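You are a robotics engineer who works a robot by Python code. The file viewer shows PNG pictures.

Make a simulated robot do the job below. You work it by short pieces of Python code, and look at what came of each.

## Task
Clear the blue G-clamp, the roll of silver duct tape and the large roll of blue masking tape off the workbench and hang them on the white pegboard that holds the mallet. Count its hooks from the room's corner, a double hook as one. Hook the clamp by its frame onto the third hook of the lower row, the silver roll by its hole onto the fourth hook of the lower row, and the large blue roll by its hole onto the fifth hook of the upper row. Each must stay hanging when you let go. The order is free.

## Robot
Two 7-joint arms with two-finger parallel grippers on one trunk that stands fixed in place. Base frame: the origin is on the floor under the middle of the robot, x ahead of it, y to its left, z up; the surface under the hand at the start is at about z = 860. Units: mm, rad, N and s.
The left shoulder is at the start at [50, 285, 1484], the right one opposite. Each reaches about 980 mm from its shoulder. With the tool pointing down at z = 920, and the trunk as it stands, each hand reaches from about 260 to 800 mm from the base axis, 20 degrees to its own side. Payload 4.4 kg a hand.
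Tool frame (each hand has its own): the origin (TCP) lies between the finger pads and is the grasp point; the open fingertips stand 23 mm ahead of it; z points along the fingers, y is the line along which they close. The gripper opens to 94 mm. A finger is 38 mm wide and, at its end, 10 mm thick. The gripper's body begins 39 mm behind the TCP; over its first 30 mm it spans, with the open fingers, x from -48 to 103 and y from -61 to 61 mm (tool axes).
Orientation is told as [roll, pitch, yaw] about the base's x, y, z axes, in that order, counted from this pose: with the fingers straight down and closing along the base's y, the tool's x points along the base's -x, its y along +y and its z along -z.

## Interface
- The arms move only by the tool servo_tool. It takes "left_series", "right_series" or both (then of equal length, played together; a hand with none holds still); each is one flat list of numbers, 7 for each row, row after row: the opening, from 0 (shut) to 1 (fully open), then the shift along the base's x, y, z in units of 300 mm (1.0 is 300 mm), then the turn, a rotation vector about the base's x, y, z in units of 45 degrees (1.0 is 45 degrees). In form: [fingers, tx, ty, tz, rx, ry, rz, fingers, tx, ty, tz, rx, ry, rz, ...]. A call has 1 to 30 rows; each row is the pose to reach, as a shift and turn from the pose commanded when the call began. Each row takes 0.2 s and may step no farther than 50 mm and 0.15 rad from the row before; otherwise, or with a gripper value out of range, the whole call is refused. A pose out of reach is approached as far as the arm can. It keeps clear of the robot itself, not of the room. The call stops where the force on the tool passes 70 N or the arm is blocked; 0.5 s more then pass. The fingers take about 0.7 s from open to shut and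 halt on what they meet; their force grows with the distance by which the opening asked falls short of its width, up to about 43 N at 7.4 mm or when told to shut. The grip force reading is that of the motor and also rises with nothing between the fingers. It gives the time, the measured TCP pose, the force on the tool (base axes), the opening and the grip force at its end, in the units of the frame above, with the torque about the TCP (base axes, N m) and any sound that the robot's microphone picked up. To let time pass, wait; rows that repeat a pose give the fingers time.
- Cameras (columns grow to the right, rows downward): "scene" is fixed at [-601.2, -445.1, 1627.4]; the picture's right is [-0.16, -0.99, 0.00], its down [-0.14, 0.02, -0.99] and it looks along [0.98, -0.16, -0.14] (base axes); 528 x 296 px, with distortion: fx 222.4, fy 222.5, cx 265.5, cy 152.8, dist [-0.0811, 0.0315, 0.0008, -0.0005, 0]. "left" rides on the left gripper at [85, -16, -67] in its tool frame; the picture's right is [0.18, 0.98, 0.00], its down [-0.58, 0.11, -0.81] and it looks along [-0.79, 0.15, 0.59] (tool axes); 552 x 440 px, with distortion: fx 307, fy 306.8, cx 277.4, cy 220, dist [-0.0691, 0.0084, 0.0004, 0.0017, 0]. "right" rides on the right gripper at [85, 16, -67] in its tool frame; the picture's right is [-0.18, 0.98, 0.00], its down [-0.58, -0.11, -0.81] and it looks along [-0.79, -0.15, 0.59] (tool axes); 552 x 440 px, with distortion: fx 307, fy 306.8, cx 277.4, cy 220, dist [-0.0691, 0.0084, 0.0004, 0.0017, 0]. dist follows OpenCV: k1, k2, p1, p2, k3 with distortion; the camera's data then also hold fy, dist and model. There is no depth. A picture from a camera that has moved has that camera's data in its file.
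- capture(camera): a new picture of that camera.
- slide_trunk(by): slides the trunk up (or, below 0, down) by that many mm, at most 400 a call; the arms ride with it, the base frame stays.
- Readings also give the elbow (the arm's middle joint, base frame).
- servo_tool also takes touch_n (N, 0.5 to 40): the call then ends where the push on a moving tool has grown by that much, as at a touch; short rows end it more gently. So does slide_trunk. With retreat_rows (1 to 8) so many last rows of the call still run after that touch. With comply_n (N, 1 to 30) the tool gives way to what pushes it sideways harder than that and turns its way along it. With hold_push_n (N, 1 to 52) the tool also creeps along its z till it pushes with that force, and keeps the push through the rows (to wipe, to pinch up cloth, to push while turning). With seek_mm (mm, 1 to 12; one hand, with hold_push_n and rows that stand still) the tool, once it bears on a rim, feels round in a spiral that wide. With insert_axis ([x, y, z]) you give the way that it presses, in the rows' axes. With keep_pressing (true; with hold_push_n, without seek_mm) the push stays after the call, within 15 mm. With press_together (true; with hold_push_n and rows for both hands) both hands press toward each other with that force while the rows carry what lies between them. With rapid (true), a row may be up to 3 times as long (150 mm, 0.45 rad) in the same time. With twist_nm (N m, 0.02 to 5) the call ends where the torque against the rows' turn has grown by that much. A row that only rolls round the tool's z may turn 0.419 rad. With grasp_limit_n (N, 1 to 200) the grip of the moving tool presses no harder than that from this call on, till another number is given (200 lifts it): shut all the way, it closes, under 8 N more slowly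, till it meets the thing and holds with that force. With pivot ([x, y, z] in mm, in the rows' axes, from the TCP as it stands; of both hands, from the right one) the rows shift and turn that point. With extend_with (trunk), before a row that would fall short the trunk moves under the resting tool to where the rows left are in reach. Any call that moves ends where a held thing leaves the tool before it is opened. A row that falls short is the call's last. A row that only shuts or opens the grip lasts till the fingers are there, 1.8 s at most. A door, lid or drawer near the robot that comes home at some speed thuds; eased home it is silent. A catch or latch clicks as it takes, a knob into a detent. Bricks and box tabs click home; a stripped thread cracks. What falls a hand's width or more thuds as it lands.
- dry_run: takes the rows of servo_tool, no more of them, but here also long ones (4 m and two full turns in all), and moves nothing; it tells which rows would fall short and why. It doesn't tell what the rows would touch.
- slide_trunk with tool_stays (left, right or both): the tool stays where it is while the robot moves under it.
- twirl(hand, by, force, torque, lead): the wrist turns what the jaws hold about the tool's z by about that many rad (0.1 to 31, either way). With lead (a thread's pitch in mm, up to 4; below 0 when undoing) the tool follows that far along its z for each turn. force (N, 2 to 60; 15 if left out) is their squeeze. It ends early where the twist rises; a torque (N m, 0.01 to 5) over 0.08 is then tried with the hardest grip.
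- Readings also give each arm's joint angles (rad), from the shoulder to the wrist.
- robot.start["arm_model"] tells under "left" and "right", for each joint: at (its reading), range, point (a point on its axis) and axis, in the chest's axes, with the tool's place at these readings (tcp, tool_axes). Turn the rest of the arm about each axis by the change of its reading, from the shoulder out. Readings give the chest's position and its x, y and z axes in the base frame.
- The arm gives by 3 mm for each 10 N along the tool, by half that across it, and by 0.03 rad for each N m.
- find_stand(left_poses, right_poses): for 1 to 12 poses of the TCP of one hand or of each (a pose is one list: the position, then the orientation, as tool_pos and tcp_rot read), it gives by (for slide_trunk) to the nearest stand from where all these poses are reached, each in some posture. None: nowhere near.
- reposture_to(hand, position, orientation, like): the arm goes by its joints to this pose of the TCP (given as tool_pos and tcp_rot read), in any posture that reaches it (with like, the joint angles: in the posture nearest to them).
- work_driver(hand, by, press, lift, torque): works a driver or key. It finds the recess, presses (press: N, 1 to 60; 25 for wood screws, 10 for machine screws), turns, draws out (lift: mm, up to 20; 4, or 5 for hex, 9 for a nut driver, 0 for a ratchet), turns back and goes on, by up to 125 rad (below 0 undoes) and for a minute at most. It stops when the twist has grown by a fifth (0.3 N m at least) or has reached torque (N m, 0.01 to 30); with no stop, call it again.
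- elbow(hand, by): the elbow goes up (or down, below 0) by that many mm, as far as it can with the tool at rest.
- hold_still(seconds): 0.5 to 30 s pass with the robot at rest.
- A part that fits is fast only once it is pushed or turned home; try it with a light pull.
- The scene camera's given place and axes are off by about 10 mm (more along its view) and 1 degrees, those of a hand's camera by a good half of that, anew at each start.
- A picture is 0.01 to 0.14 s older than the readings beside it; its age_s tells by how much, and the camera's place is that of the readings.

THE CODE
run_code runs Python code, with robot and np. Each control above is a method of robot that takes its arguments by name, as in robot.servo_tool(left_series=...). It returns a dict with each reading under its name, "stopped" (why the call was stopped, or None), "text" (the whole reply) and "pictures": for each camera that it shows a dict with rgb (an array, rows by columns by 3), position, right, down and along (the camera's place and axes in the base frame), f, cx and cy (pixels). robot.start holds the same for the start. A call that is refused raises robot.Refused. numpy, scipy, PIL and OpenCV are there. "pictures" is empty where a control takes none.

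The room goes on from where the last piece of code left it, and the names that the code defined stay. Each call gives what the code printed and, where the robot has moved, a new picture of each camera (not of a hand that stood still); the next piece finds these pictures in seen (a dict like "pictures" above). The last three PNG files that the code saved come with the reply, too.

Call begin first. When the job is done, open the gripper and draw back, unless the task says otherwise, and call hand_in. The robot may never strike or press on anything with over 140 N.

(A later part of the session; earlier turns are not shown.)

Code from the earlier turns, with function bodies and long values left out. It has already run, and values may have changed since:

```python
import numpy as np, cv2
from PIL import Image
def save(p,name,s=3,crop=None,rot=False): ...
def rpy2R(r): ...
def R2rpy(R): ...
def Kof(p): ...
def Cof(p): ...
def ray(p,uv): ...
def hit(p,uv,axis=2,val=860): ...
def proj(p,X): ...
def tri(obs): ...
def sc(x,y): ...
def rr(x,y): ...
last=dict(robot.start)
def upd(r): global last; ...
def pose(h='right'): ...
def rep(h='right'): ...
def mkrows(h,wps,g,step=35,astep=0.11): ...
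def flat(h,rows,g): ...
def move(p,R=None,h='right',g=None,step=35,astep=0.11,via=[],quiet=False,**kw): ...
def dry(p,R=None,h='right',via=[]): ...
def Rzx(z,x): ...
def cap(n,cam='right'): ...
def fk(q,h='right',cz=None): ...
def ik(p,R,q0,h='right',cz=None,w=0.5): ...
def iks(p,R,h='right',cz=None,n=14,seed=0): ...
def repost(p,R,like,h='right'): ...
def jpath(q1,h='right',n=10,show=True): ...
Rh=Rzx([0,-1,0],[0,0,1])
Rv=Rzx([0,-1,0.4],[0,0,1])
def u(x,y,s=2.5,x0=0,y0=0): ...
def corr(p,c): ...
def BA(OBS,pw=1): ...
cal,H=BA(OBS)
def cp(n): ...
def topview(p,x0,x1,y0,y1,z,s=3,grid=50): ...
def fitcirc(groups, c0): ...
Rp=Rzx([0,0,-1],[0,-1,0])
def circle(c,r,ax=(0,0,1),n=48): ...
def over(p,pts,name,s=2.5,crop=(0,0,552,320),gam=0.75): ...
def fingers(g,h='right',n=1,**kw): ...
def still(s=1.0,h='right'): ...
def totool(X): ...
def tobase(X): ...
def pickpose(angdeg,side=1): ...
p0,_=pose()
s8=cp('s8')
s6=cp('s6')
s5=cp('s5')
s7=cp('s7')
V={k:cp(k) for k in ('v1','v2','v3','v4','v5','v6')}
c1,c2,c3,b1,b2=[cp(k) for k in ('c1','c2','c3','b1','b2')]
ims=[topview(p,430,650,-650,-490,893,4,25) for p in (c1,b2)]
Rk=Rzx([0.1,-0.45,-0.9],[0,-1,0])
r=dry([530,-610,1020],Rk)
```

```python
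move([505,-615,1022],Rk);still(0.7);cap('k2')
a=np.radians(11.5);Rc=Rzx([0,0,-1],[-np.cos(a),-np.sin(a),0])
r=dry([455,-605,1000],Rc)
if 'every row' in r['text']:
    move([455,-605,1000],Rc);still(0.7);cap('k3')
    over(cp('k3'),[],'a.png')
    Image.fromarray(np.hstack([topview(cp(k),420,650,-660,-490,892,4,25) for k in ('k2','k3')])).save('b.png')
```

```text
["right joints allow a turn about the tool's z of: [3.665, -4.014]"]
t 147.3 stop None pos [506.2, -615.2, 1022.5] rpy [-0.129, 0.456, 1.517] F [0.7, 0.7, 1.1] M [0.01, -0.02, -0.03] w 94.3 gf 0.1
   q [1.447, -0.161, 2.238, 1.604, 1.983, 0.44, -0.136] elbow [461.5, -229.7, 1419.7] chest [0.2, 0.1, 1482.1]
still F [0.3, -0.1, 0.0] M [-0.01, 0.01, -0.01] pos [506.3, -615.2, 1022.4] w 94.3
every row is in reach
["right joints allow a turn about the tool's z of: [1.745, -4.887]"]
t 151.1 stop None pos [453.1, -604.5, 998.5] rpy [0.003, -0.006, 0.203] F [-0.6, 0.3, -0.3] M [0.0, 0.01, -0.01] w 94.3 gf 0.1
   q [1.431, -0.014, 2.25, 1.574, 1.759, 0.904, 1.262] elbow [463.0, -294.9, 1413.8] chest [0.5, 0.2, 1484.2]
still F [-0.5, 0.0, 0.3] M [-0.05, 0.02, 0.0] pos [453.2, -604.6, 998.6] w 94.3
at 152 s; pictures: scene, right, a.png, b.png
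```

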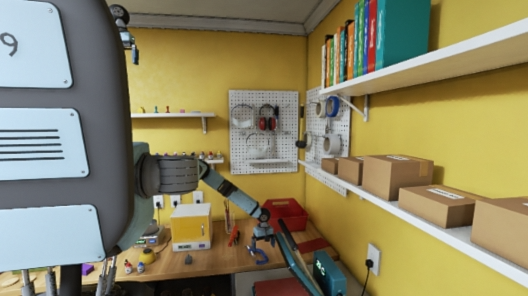

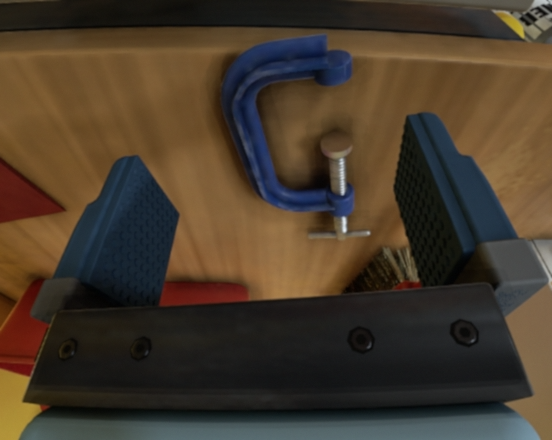

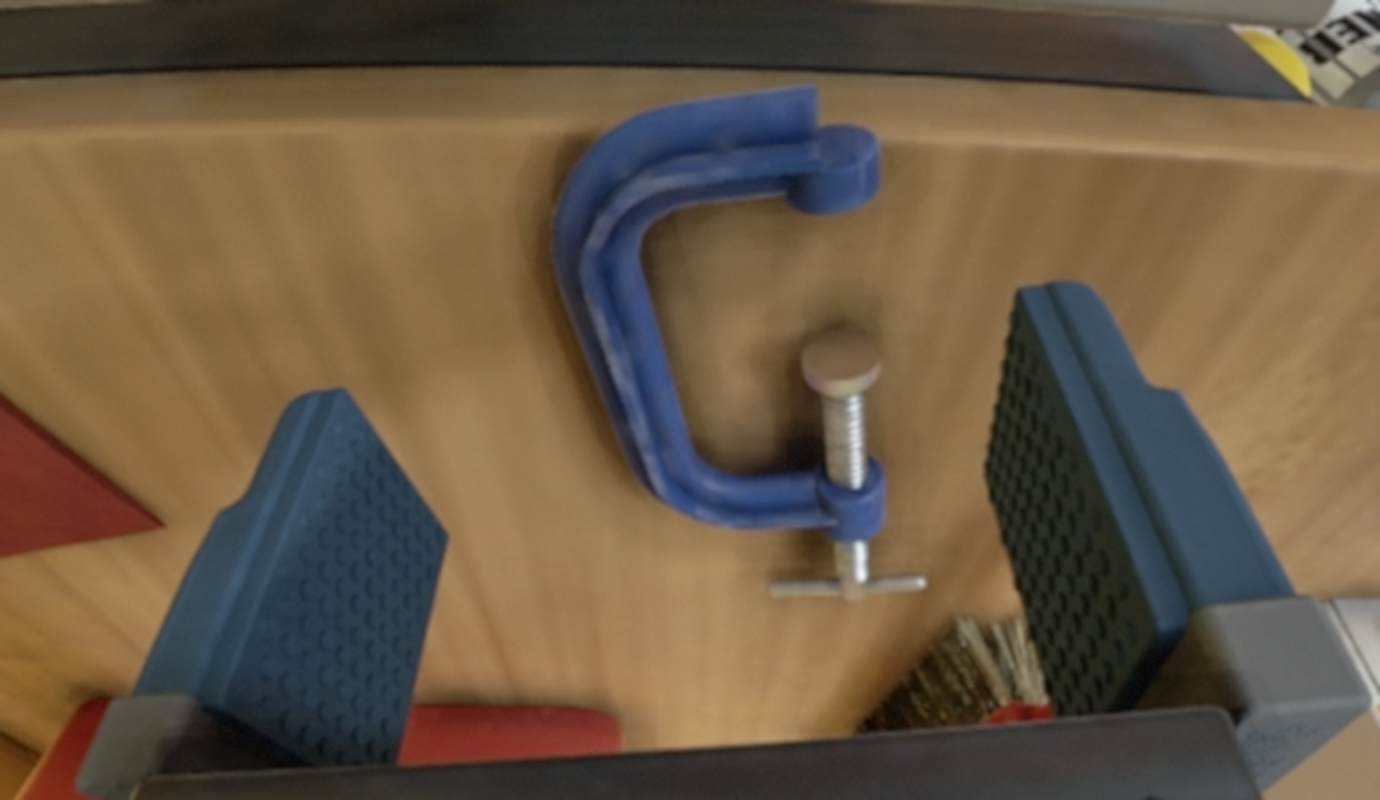

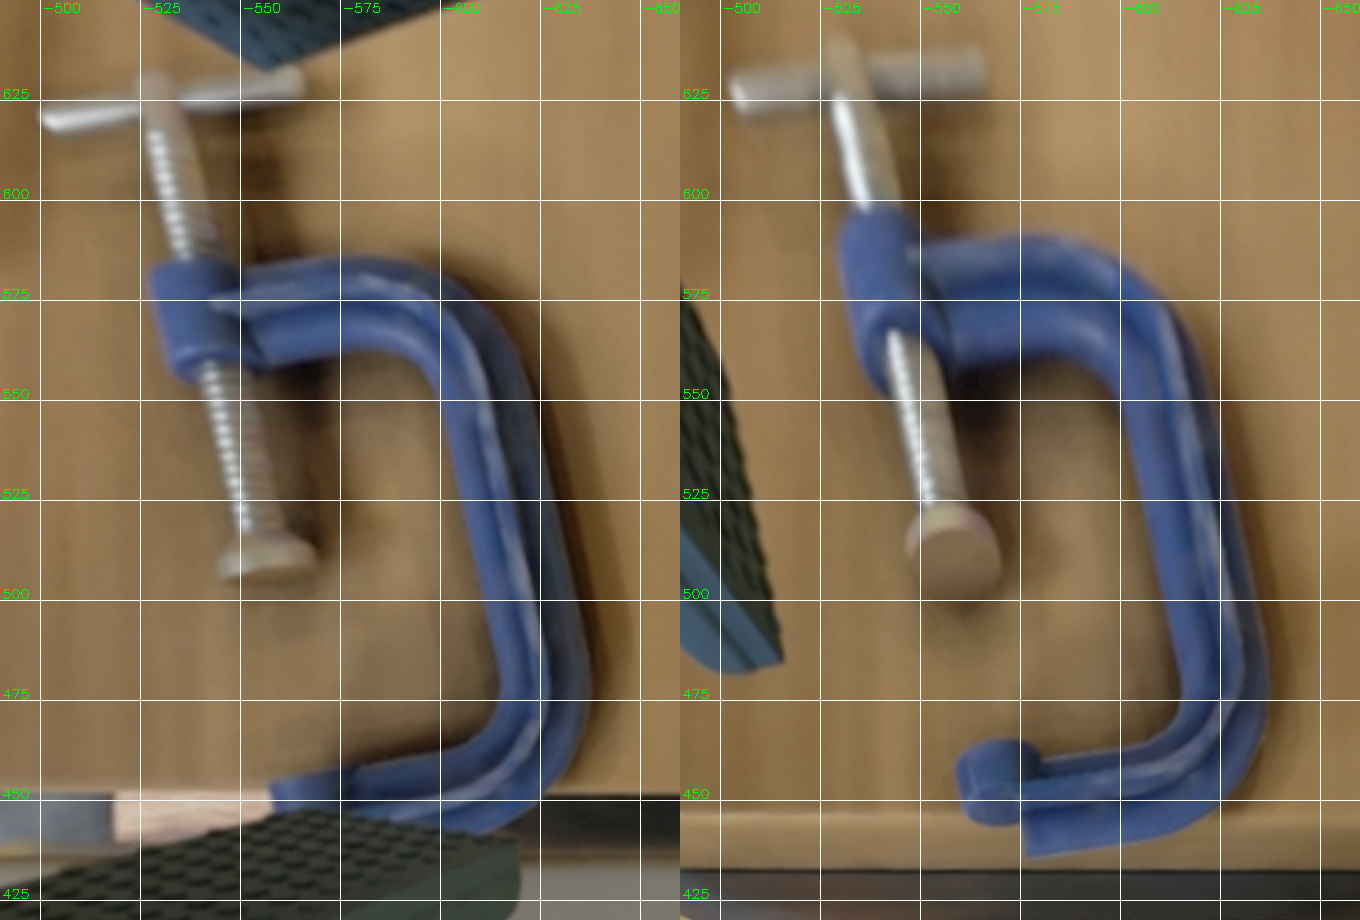

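```python
a=np.radians(13);Rc=Rzx([0,0,-1],[-np.cos(a),-np.sin(a),0]);Gc=np.array([520,-618.8,905.5])
move(Gc+[0,0,55],Rc,g=0.47,step=25)
move(Gc+[0,0,25],Rc,step=8);still(0.6)
cap('k4');over(cp('k4'),np.array([[550,-601,892],[550,-623,892],[500,-612,892],[500,-635,892],[463,-602,892]]),'a.png')
move(Gc,Rc,step=3,touch_n=4);still(0.6)
cap('k5');over(cp('k5'),[],'b.png')
```

```text
["right joints allow a turn about the tool's z of: [1.396, -4.538]"]
t 153.0 stop None pos [519.8, -620.2, 959.9] rpy [-0.001, 0.002, 0.223] F [-0.1, -1.1, 0.1] M [-0.02, -0.01, 0.03] w 44.2 gf 0.1
   q [1.333, 0.031, 2.218, 1.285, 1.648, 0.899, 1.497] elbow [454.8, -313.1, 1373.7] chest [-0.7, 0.3, 1482.7]
["right joints allow a turn about the tool's z of: [1.396, -4.538]"]
t 154.4 stop None pos [519.7, -618.0, 931.9] rpy [-0.001, 0.004, 0.223] F [-0.9, -0.5, 0.8] M [-0.05, 0.02, -0.04] w 44.2 gf 0.1
   q [1.279, 0.045, 2.232, 1.216, 1.656, 0.874, 1.527] elbow [445.8, -320.0, 1350.7] chest [-0.0, -0.9, 1484.0]
still F [0.2, -0.2, 0.8] M [0.0, 0.0, 0.0] pos [519.8, -617.9, 932.1] w 44.2
["right joints allow a turn about the tool's z of: [1.396, -4.712]"]
t 157.1 stop None pos [519.6, -618.1, 905.9] rpy [0.001, 0.002, 0.23] F [0.2, 0.2, -0.9] M [0.04, 0.02, 0.0] w 44.2 gf 0.0
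   q [1.208, 0.047, 2.194, 1.148, 1.703, 0.89, 1.552] elbow [436.1, -320.1, 1323.0] chest [-0.0, 0.0, 1481.0]
still F [-0.8, 0.6, -0.1] M [-0.02, -0.01, 0.0] pos [519.6, -618.2, 906.1] w 44.2
at 158 s; pictures: scene, right, a.png, b.png
```

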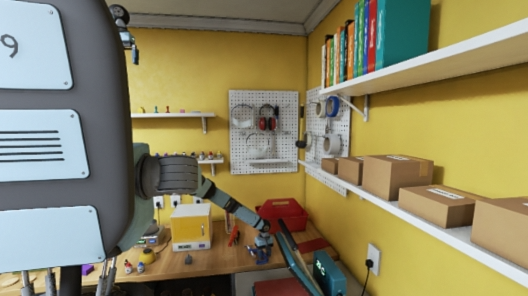

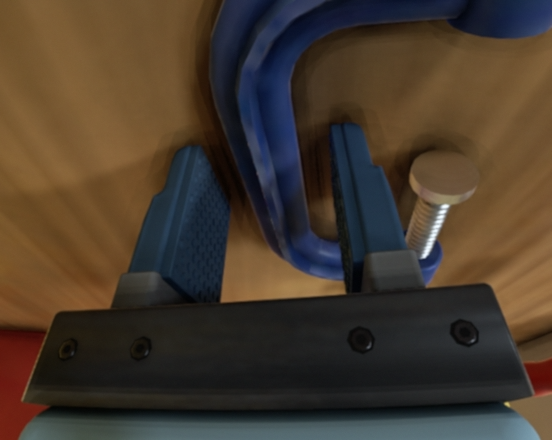

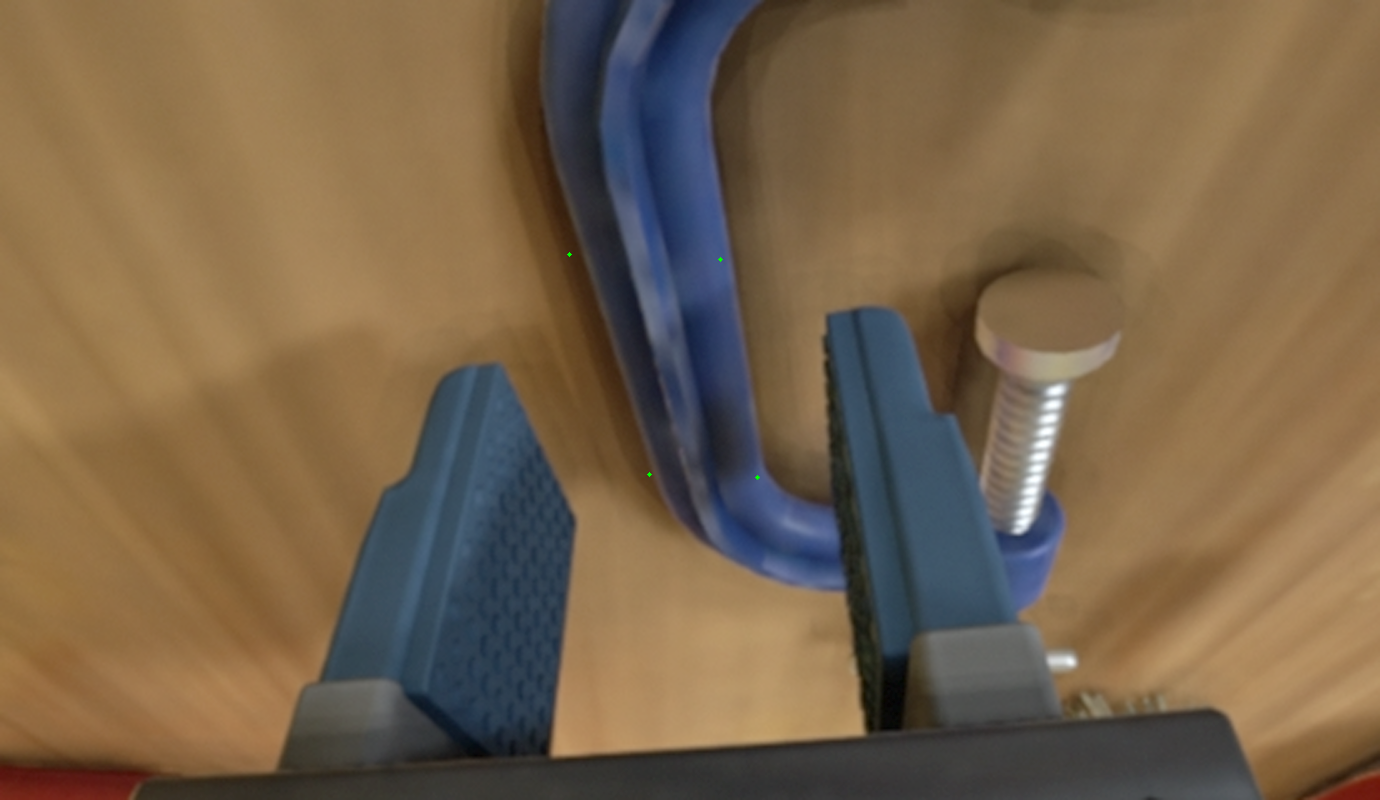

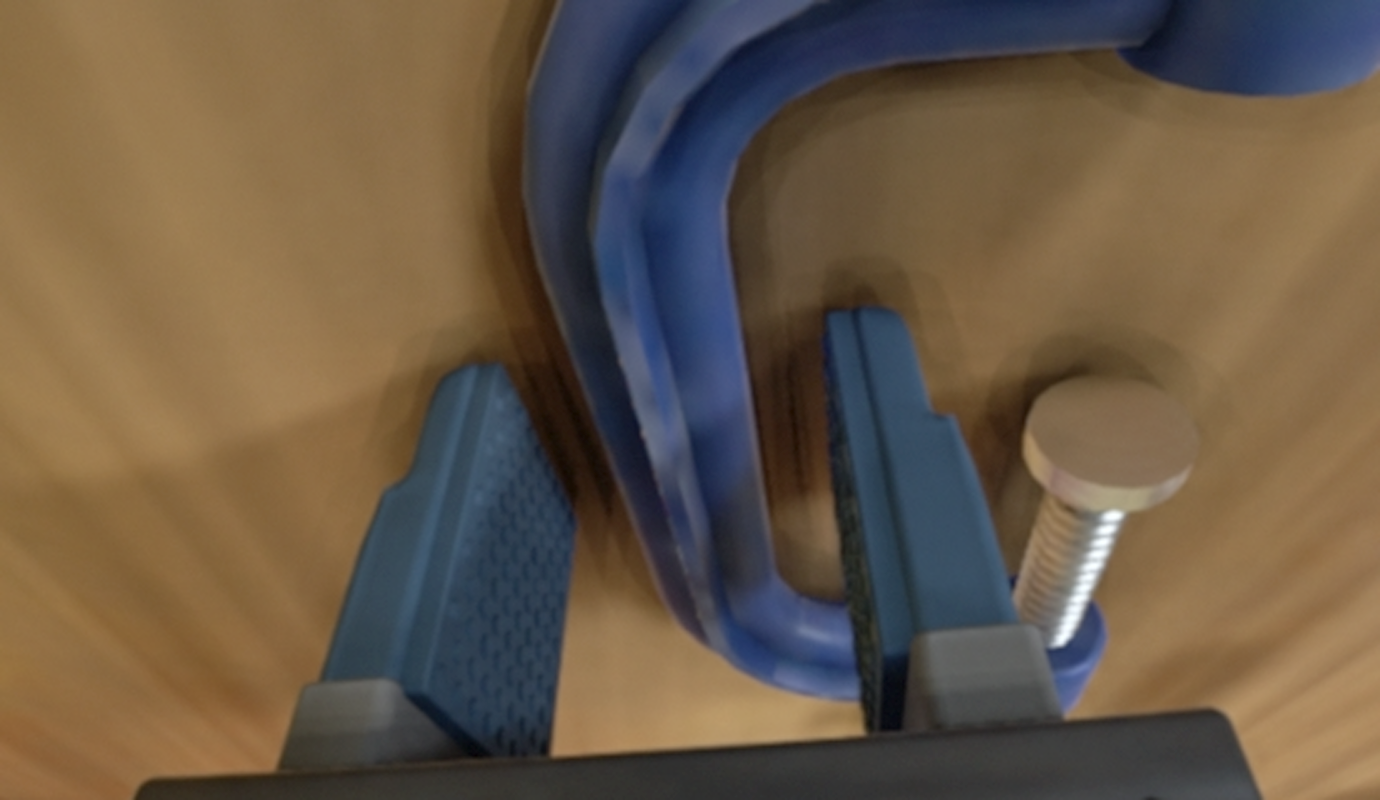

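```python
def ft(n=8):
    F=[];M=[]
    for i in range(n):
        upd(robot.hold_still(seconds=0.5));F.append(last['right_contact_force']);M.append(last['right_moment'])
    F=np.mean(F,0);M=np.mean(M,0);print('F',F,'M(mNm)',M*1000);return F,M
F0,M0=ft(6)
fingers(0,n=3,grasp_limit_n=200)
still(0.6);cap('k6');pg,Rg=pose()
move(pg+[0,0,15],Rc,step=4)
move(pg+[0,0,45],Rc,step=10)
F1,M1=ft(10);cap('k7')
W=-(F1-F0)[2];dM=(M1-M0)*1000
com=np.array([dM[1]/W,-dM[0]/W,0]);print('W',W,'com base rel',com,'tool',com@Rc)
over(cp('k6'),[],'a.png');over(cp('k7'),[],'b.png')
```

```text
F [ 0.32 -0.3  -0.28] M(mNm) [ -6.67 -10.     0.  ]
t 161.7 stop None pos [519.7, -618.1, 906.1] rpy [0.001, 0.002, 0.23] F [-0.9, 0.3, 0.5] M [-0.1, 0.1, -0.06] w 21.5 gf 42.7
   q [1.21, 0.047, 2.194, 1.148, 1.703, 0.89, 1.552] elbow [436.1, -320.1, 1323.0] chest [-0.0, 0.1, 1481.0]
still F [0.2, -0.7, -0.6] M [0.14, -0.21, 0.01] pos [519.6, -618.0, 906.1] w 21.5
["right joints allow a turn about the tool's z of: [1.396, -5.061]"]
t 163.6 stop None pos [520.3, -619.3, 918.5] rpy [0.002, -0.003, 0.226] F [0.4, -0.1, -4.1] M [-0.14, 0.04, -0.02] w 21.5 gf 42.9
   q [1.237, 0.038, 2.19, 1.19, 1.709, 0.901, 1.532] elbow [440.0, -317.0, 1332.5] chest [0.4, -0.2, 1481.0]
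["right joints allow a turn about the tool's z of: [1.396, -5.061]"]
t 164.8 stop None pos [521.2, -618.1, 953.0] rpy [0.004, -0.003, 0.226] F [0.8, 0.1, -5.3] M [-0.15, 0.06, 0.0] w 21.5 gf 42.5
   q [1.297, 0.009, 2.176, 1.281, 1.705, 0.929, 1.496] elbow [452.7, -303.3, 1356.7] chest [0.3, -0.1, 1481.0]
F [ 0.1  -0.04 -4.51] M(mNm) [-159.   25.    5.]
W 4.2266666666666675 com base rel [ 8.28 36.04  0.  ] tool [-16.18  33.25   0.  ]
at 170 s; pictures: scene, right, a.png, b.png
```

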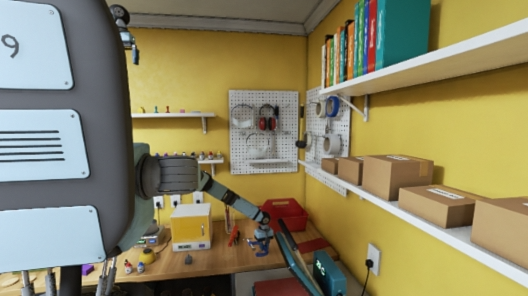

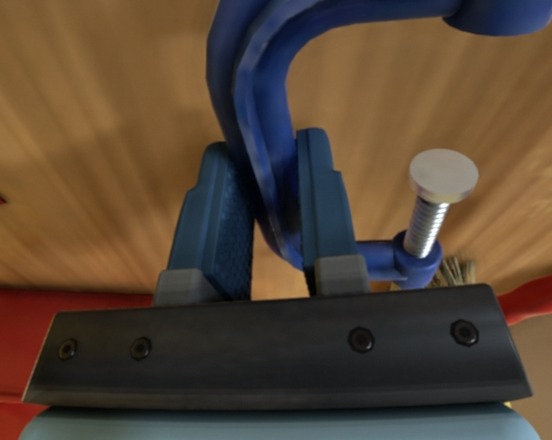

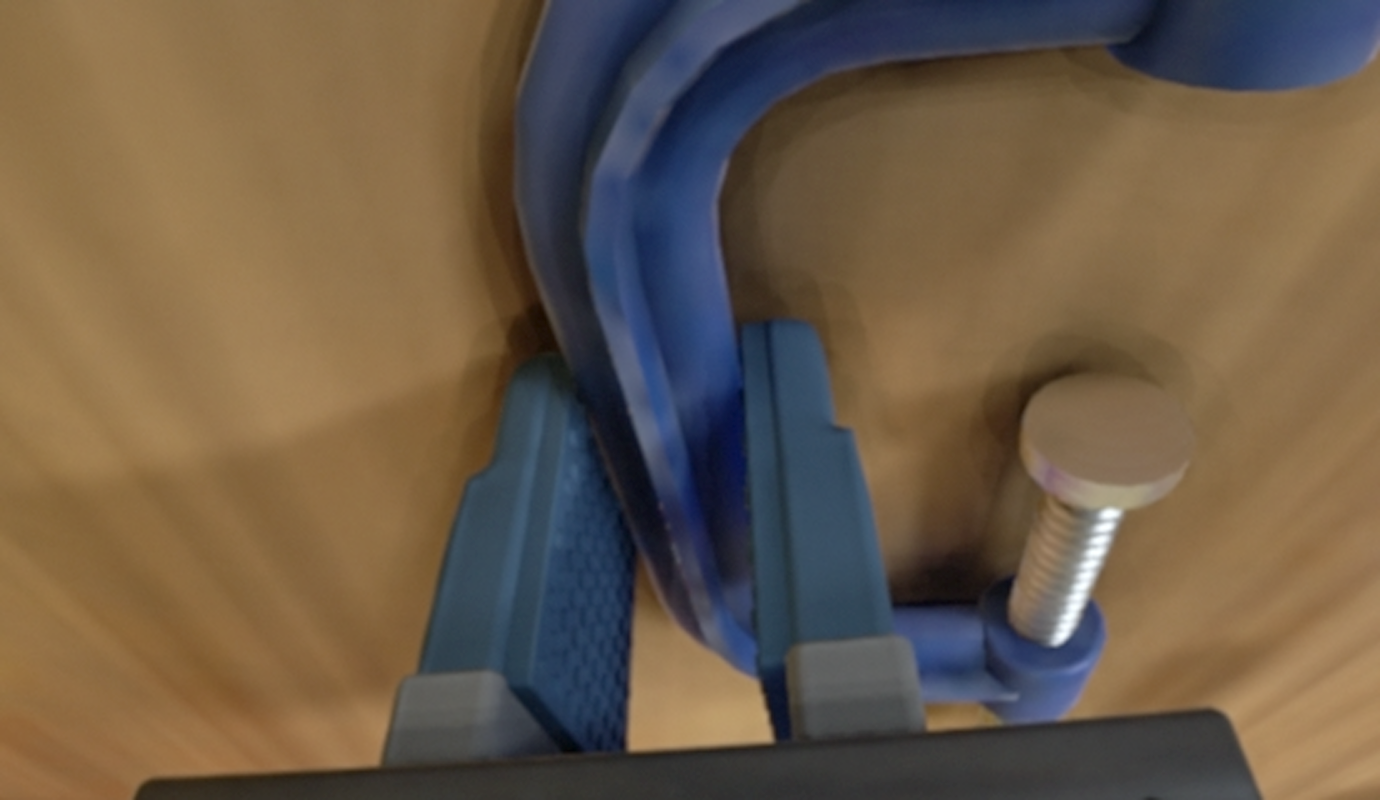

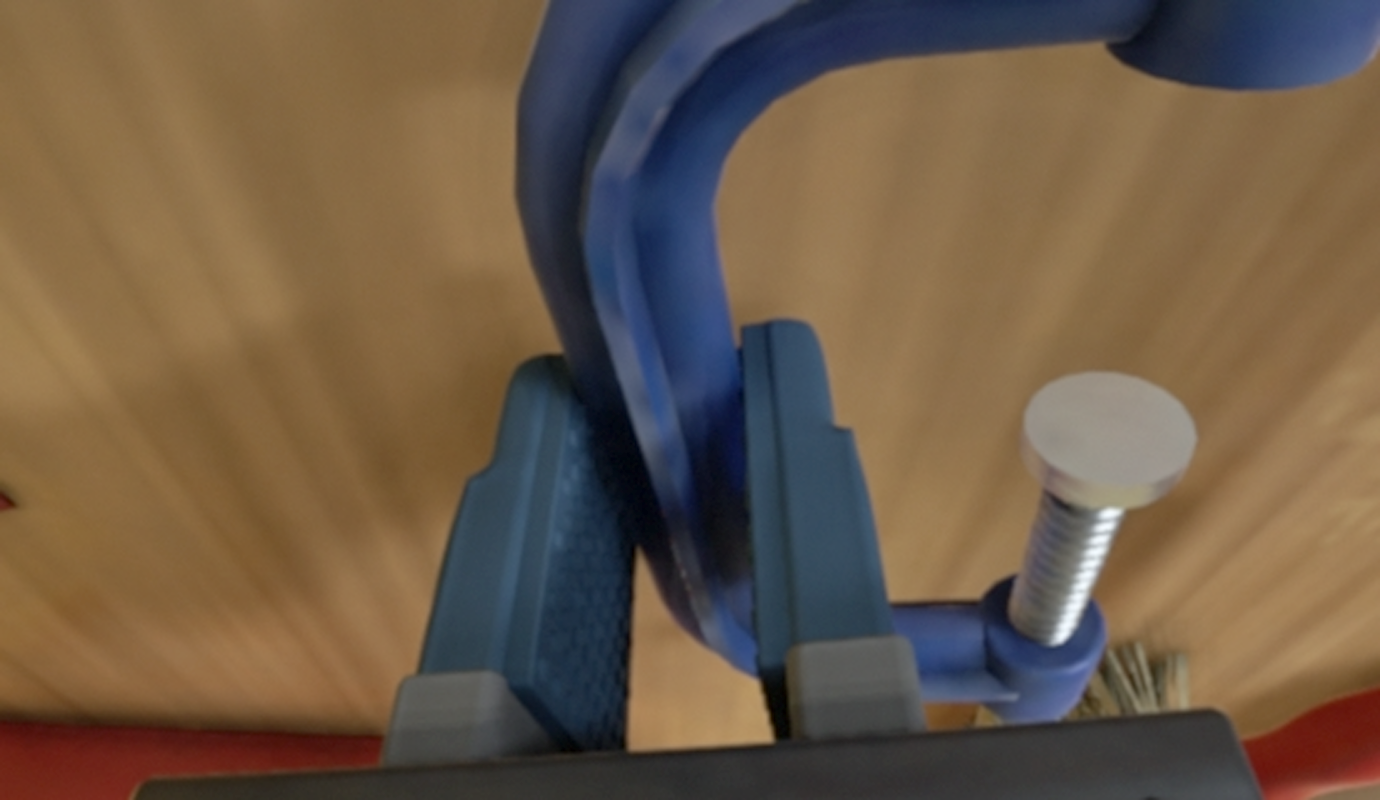

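```python
def hit_tool(p,uv,zt,pR=None):
    P,R=pR or pose();o,d=ray(p,uv);o=(o-P)@R;d=d@R;return o+d*(zt-o[2])/d[2]
k7=cp('k7')
cont=np.array([hit_tool(k7,u(*a),14) for a in [(735,330),(722,250),(716,200),(724,160),(745,125),(775,98),(830,72),(900,58),(1000,49),(1110,42)]]);print(cont)
print('pad low edge',hit_tool(k7,u(1250,90),3),'swivel',hit_tool(k7,u(1110,428),12))
feat={'Ta':[617,-502,894],'Tb':[628,-566,894],'pad':[452,-568,892],'jawtop':[437,-577,892],'outer':[455,-630,892]}
feat={k:(np.array(v)-pg)@Rg for k,v in feat.items()};print(feat)
```

```text
[[23.58 11.1  14.  ]
 [35.01 11.18 14.  ]
 [41.15 11.46 14.  ]
 [45.39 12.97 14.  ]
 [48.6  15.57 14.  ]
 [50.71 18.78 14.  ]
 [52.25 24.17 14.  ]
 [52.45 30.73 14.  ]
 [51.84 39.97 14.  ]
 [51.01 50.14 14.  ]]
pad low edge [50.25 58.32  3.  ] swivel [-0.26 61.13 12.  ]
{'Ta': array([-121.3 ,   90.73,   11.95]), 'Tb': array([-117.42,   25.91,   11.89]), 'pad': array([54.39, 64.08, 14.27]), 'jawtop': array([71.05, 58.74, 14.3 ]), 'outer': array([65.61,  3.03, 14.23])}
at 170 s; pictures: none, as the robot has not moved
```

```python
print('tray back L',tri([(V['v2'],u(485,572)),(s5,u(165,543)),(s6,u(100,682))]))
print('tray back R',tri([(s8,u(861,570)),(V['v3'],u(785,577)),(V['v6'],u(1300,187))]))
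print('lip top L',tri([(V['v2'],u(428,655)),(s5,u(75,686))]),'lip bot L',tri([(V['v2'],u(428,682)),(s5,u(100,702))]))
k2,k3,k1=cp('k2'),cp('k3'),cp('k1')
print('Ta',tri([(k3,u(925,582)),(k1,u(575,644)),(b2,u(238,126)),(b1,u(700,475))]))
th=np.radians(11);Rhc=Rzx([0,-1,0],[-np.sin(th),0,np.cos(th)])
Pin=np.array([637,0,1562.])-Rhc@np.array([29,39,0]);Pseat=np.array([637.5,0,1551.5])-Rhc@np.array([49.3,22.2,0]);print(Pin,Pseat)
for k,v in feat.items(): print(k,'in',Pin+Rhc@v,'seat',Pseat+Rhc@v)
via=[([540,-620,1100],Rc),([590,-630,1300],Rzx([0,0,-1],[-1,-1,0])),([630,-690,1470],Rzx([0,-0.7,-1],[-.2,-1,0])),([670,-780,1550],Rhc)]
r=dry([Pin[0],-958,Pin[2]],Rhc,via=via)
```

```text
tray back L (array([  880.45, -1019.61,  1363.39]), [2.7, 1.2, 1.4])
tray back R (array([  515.63, -1021.93,  1358.2 ]), [2.4, 1.3, 1.6])
lip top L (array([ 875.16, -921.91, 1378.11]), [2.0, 2.0]) lip bot L (array([ 883.41, -924.65, 1356.84]), [0.6, 0.6])
Ta (array([ 613.36, -506.99,  900.59]), [0.9, 0.6, 0.6, 2.0])
[ 680.82    0.   1540.97] [ 668.7     0.   1507.34]
Ta in [ 614.9   -11.95 1404.59] seat [ 602.78  -11.95 1370.95]
Tb in [ 677.79  -11.89 1420.76] seat [ 665.67  -11.89 1387.13]
pad in [ 607.54  -14.27 1582.14] seat [ 595.42  -14.27 1548.51]
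jawtop in [ 609.6   -14.3  1599.51] seat [ 597.48  -14.3  1565.88]
outer in [ 665.33  -14.23 1604.8 ] seat [ 653.21  -14.23 1571.16]
every row is in reach
at 170 s; pictures: scene
```

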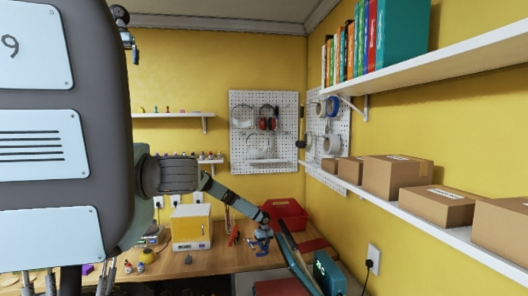

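```python
move([Pin[0],-860,Pin[2]],Rhc,via=via,step=30,astep=0.08)
F2,M2=ft(8);print('CoM X offset',M2[1]*1000/-F2[2],'tool y equiv')
cap('k8');over(cp('k8'),np.r_[np.array([H[k] for k in H if k[0]=='L']),tobase(cont)],'a.png')
```

```text
["right joints allow a turn about the tool's z of: [1.745, -5.061]"]
t 179.2 stop None pos [679.8, -859.3, 1538.5] rpy [-1.572, 1.378, -0.005] F [-0.6, -0.8, -4.3] M [0.08, -0.12, 0.02] w 21.5 gf 42.8
   q [1.412, 0.199, 1.061, 0.909, 0.909, 0.651, 1.236] elbow [453.8, -382.4, 1424.7] chest [0.6, -1.5, 1481.8]
F [-0.41  0.2  -4.47] M(mNm) [  62.5  -141.25    1.25]
CoM X offset -31.564245810055876 tool y equiv
at 183 s; pictures: scene, right, a.png
```

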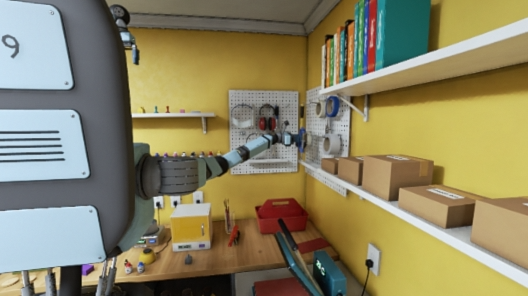

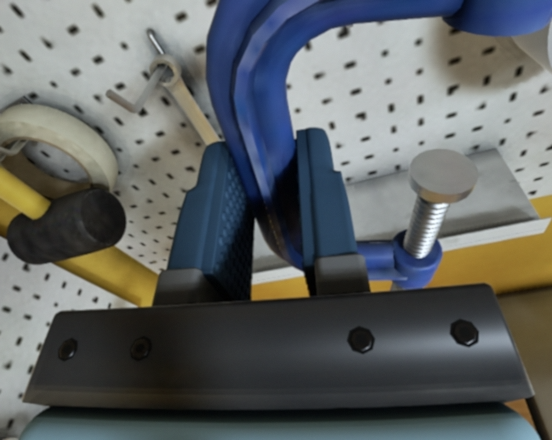

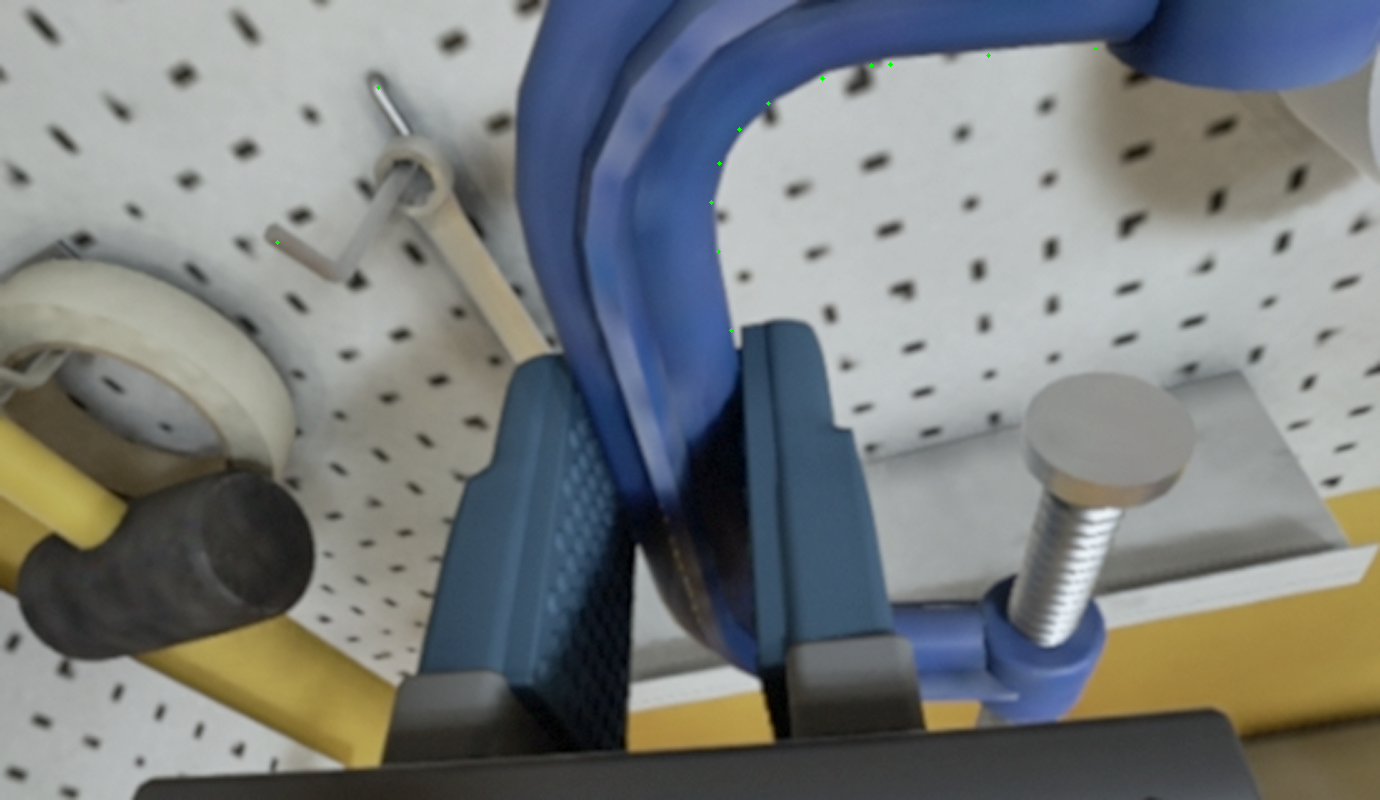

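```python
print('mallet end',tri([(cp('k8'),u(258,545)),(s8,u(88,520))]))
move([Pin[0],-900,Pin[2]],Rhc,step=8,touch_n=4)
if not last['stopped']:
    move([Pin[0],-925,Pin[2]],Rhc,step=4,touch_n=4)
still(0.6)
cap('k9');over(cp('k9'),np.array([H[k] for k in H if k[0]=='L']),'a.png')
print(totool(H['L3tip']),totool(H['L3bend']))
```

```text
mallet end (array([ 862.99, -946.76, 1481.8 ]), [0.8, 0.8])
["right joints allow a turn about the tool's z of: [1.745, -4.887]"]
t 186.1 stop None pos [680.0, -899.6, 1539.8] rpy [-1.567, 1.378, 0.0] F [0.3, -0.3, -4.7] M [0.06, -0.17, 0.01] w 21.5 gf 43.3
   q [1.438, 0.318, 1.03, 0.745, 0.899, 0.675, 1.304] elbow [443.4, -434.0, 1441.4] chest [0.2, -1.0, 1479.4]
["right joints allow a turn about the tool's z of: [1.571, -4.887]"]
t 187.9 stop None pos [681.3, -926.6, 1539.9] rpy [-1.576, 1.382, -0.002] F [0.5, -1.0, -4.5] M [0.04, -0.15, 0.03] w 21.5 gf 42.9
   q [1.464, 0.403, 0.998, 0.614, 0.887, 0.693, 1.36] elbow [428.2, -465.3, 1449.8] chest [0.1, -1.2, 1479.4]
still F [0.3, 0.4, -5.5] M [0.11, -0.12, 0.02] pos [681.2, -926.2, 1540.1] w 21.5
[38.16 38.02 14.97] [21.3  40.83 23.81]
at 189 s; pictures: scene, right, a.png
```

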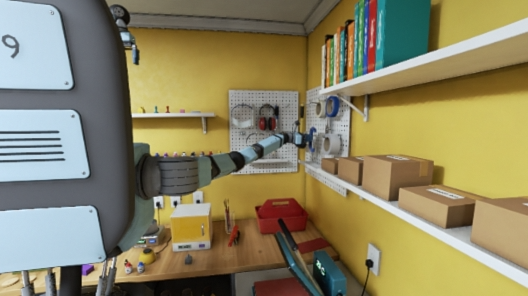

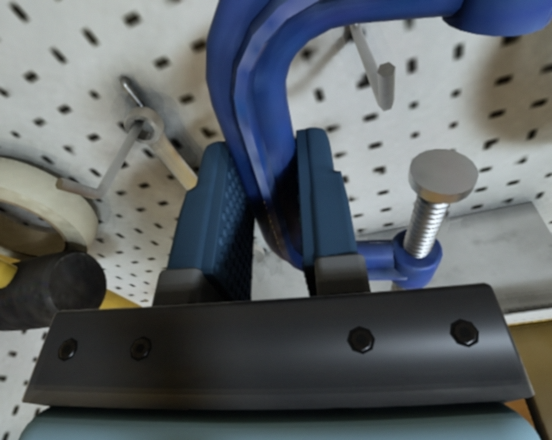

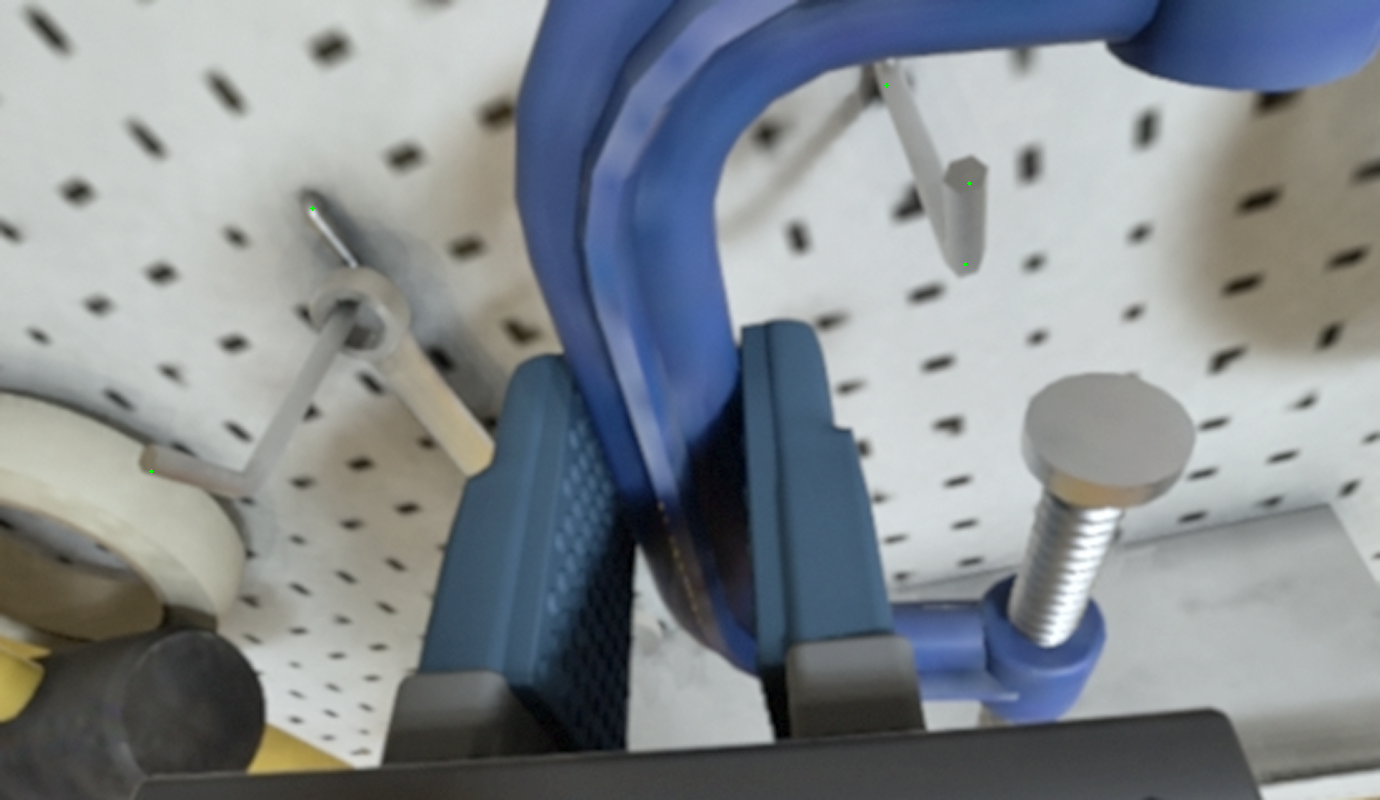

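```python
move([Pin[0],-959,Pin[2]],Rhc,step=4,touch_n=4)
if not last['stopped']:
    move([Pseat[0]+0.5,-959,Pseat[2]+8],Rhc,step=3,touch_n=4,via=[([Pseat[0]+6,-959,Pseat[2]+20],Rhc)])
if not last['stopped']:
    ft(3)
    move([Pseat[0],-959,Pseat[2]-6],Rhc,step=1.0,touch_n=4)
    ft(4)
cap('k10');over(cp('k10'),np.array([H[k] for k in H if k[0]=='L']),'a.png')
```

```text
["right joints allow a turn about the tool's z of: [1.571, -4.538]"]
t 190.8 stop None pos [680.7, -958.9, 1540.8] rpy [-1.567, 1.377, 0.008] F [0.1, 0.0, -4.8] M [0.08, -0.13, 0.01] w 21.5 gf 42.5
   q [1.527, 0.536, 0.93, 0.377, 0.85, 0.75, 1.482] elbow [401.7, -513.3, 1481.0] chest [0.1, -1.2, 1479.3]
["right joints allow a turn about the tool's z of: [1.571, -4.712]"]
t 193.3 stop None pos [668.3, -958.8, 1515.4] rpy [-1.574, 1.379, -0.008] F [-0.3, 0.6, -5.2] M [0.06, -0.15, 0.01] w 21.5 gf 42.6
   q [1.45, 0.492, 0.972, 0.504, 0.878, 0.703, 1.45] elbow [408.6, -500.0, 1446.9] chest [0.3, -0.9, 1479.4]
F [ 0.13  0.2  -4.93] M(mNm) [  50.   -136.67   13.33]
STOP stopped in row 13 (right hand): the force on the tool changed by as much as was asked; the commanded pose now lies on the row's line, as far along as the tool got
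["right joints allow a turn about the tool's z of: [1.571, -4.712]", "stopped in row 13 (right hand): the force on the tool changed by as much as was asked; the commanded pose now lies on the row's line, as far along as the tool got"]
t 197.9 stop stopped in row 13 (right hand): the force on the tool changed by as much as was asked; the commanded pose now lies on the row's line, as far along as the tool got pos [668.7, -958.6, 1506.6] rpy [-1.579, 1.381, -0.014] F [-0.3, -0.3, -2.1] M [0.09, -0.08, 0.02] w 21.5 gf 43.4
   q [1.436, 0.494, 0.97, 0.499, 0.876, 0.705, 1.466] elbow [409.6, -497.6, 1445.5] chest [-0.2, -0.7, 1479.4]
F [-0.35 -0.9  -2.35] M(mNm) [ 62.5 -77.5  15. ]
at 200 s; pictures: scene, right, a.png
```

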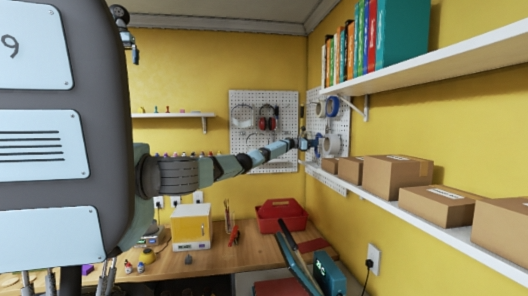

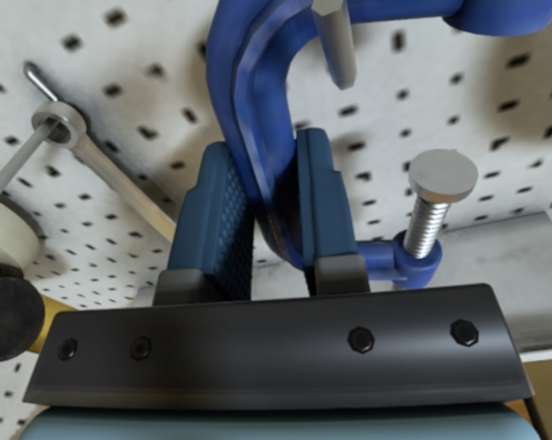

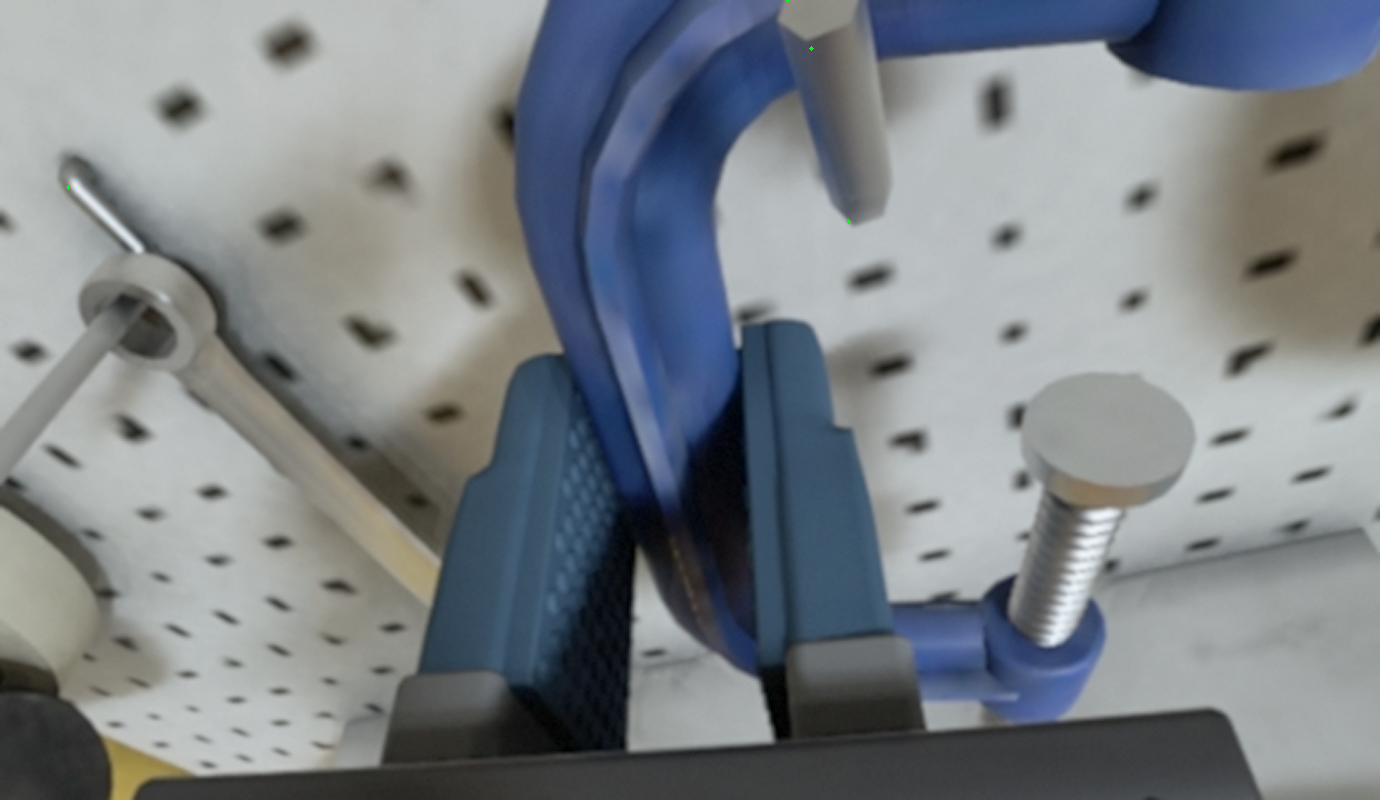

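```python
upd(robot.servo_tool(right_series=[0,0,0,-0.6/300,0,0,0]*2));ft(3)
fingers(0.28,n=3)
still(1.0)
fingers(0.45,n=3)
still(1.5)
cap('k11');over(cp('k11'),[],'a.png')
```

```text
F [-0.37 -1.33 -2.3 ] M(mNm) [ 50.   -73.33  13.33]
t 203.6 stop None pos [669.5, -959.6, 1506.9] rpy [-1.578, 1.381, -0.014] F [-0.2, 0.1, 0.2] M [-0.01, -0.02, 0.01] w 26.3 gf 0.2
   q [1.435, 0.497, 0.969, 0.494, 0.876, 0.707, 1.471] elbow [408.8, -495.3, 1442.6] chest [0.4, -2.0, 1480.7]
still F [0.5, -0.4, 0.2] M [-0.03, -0.01, -0.04] pos [669.6, -959.5, 1506.9] w 26.3
t 205.5 stop None pos [669.6, -959.5, 1506.8] rpy [-1.577, 1.38, -0.011] F [0.5, -1.0, -0.4] M [0.0, -0.02, -0.03] w 42.4 gf 0.0
   q [1.435, 0.497, 0.969, 0.496, 0.876, 0.705, 1.47] elbow [409.6, -498.8, 1445.5] chest [0.5, -1.9, 1480.7]
still F [0.7, -0.1, 0.1] M [-0.01, 0.0, 0.0] pos [669.6, -959.5, 1506.9] w 42.4
at 207 s; pictures: scene, right, a.png
```

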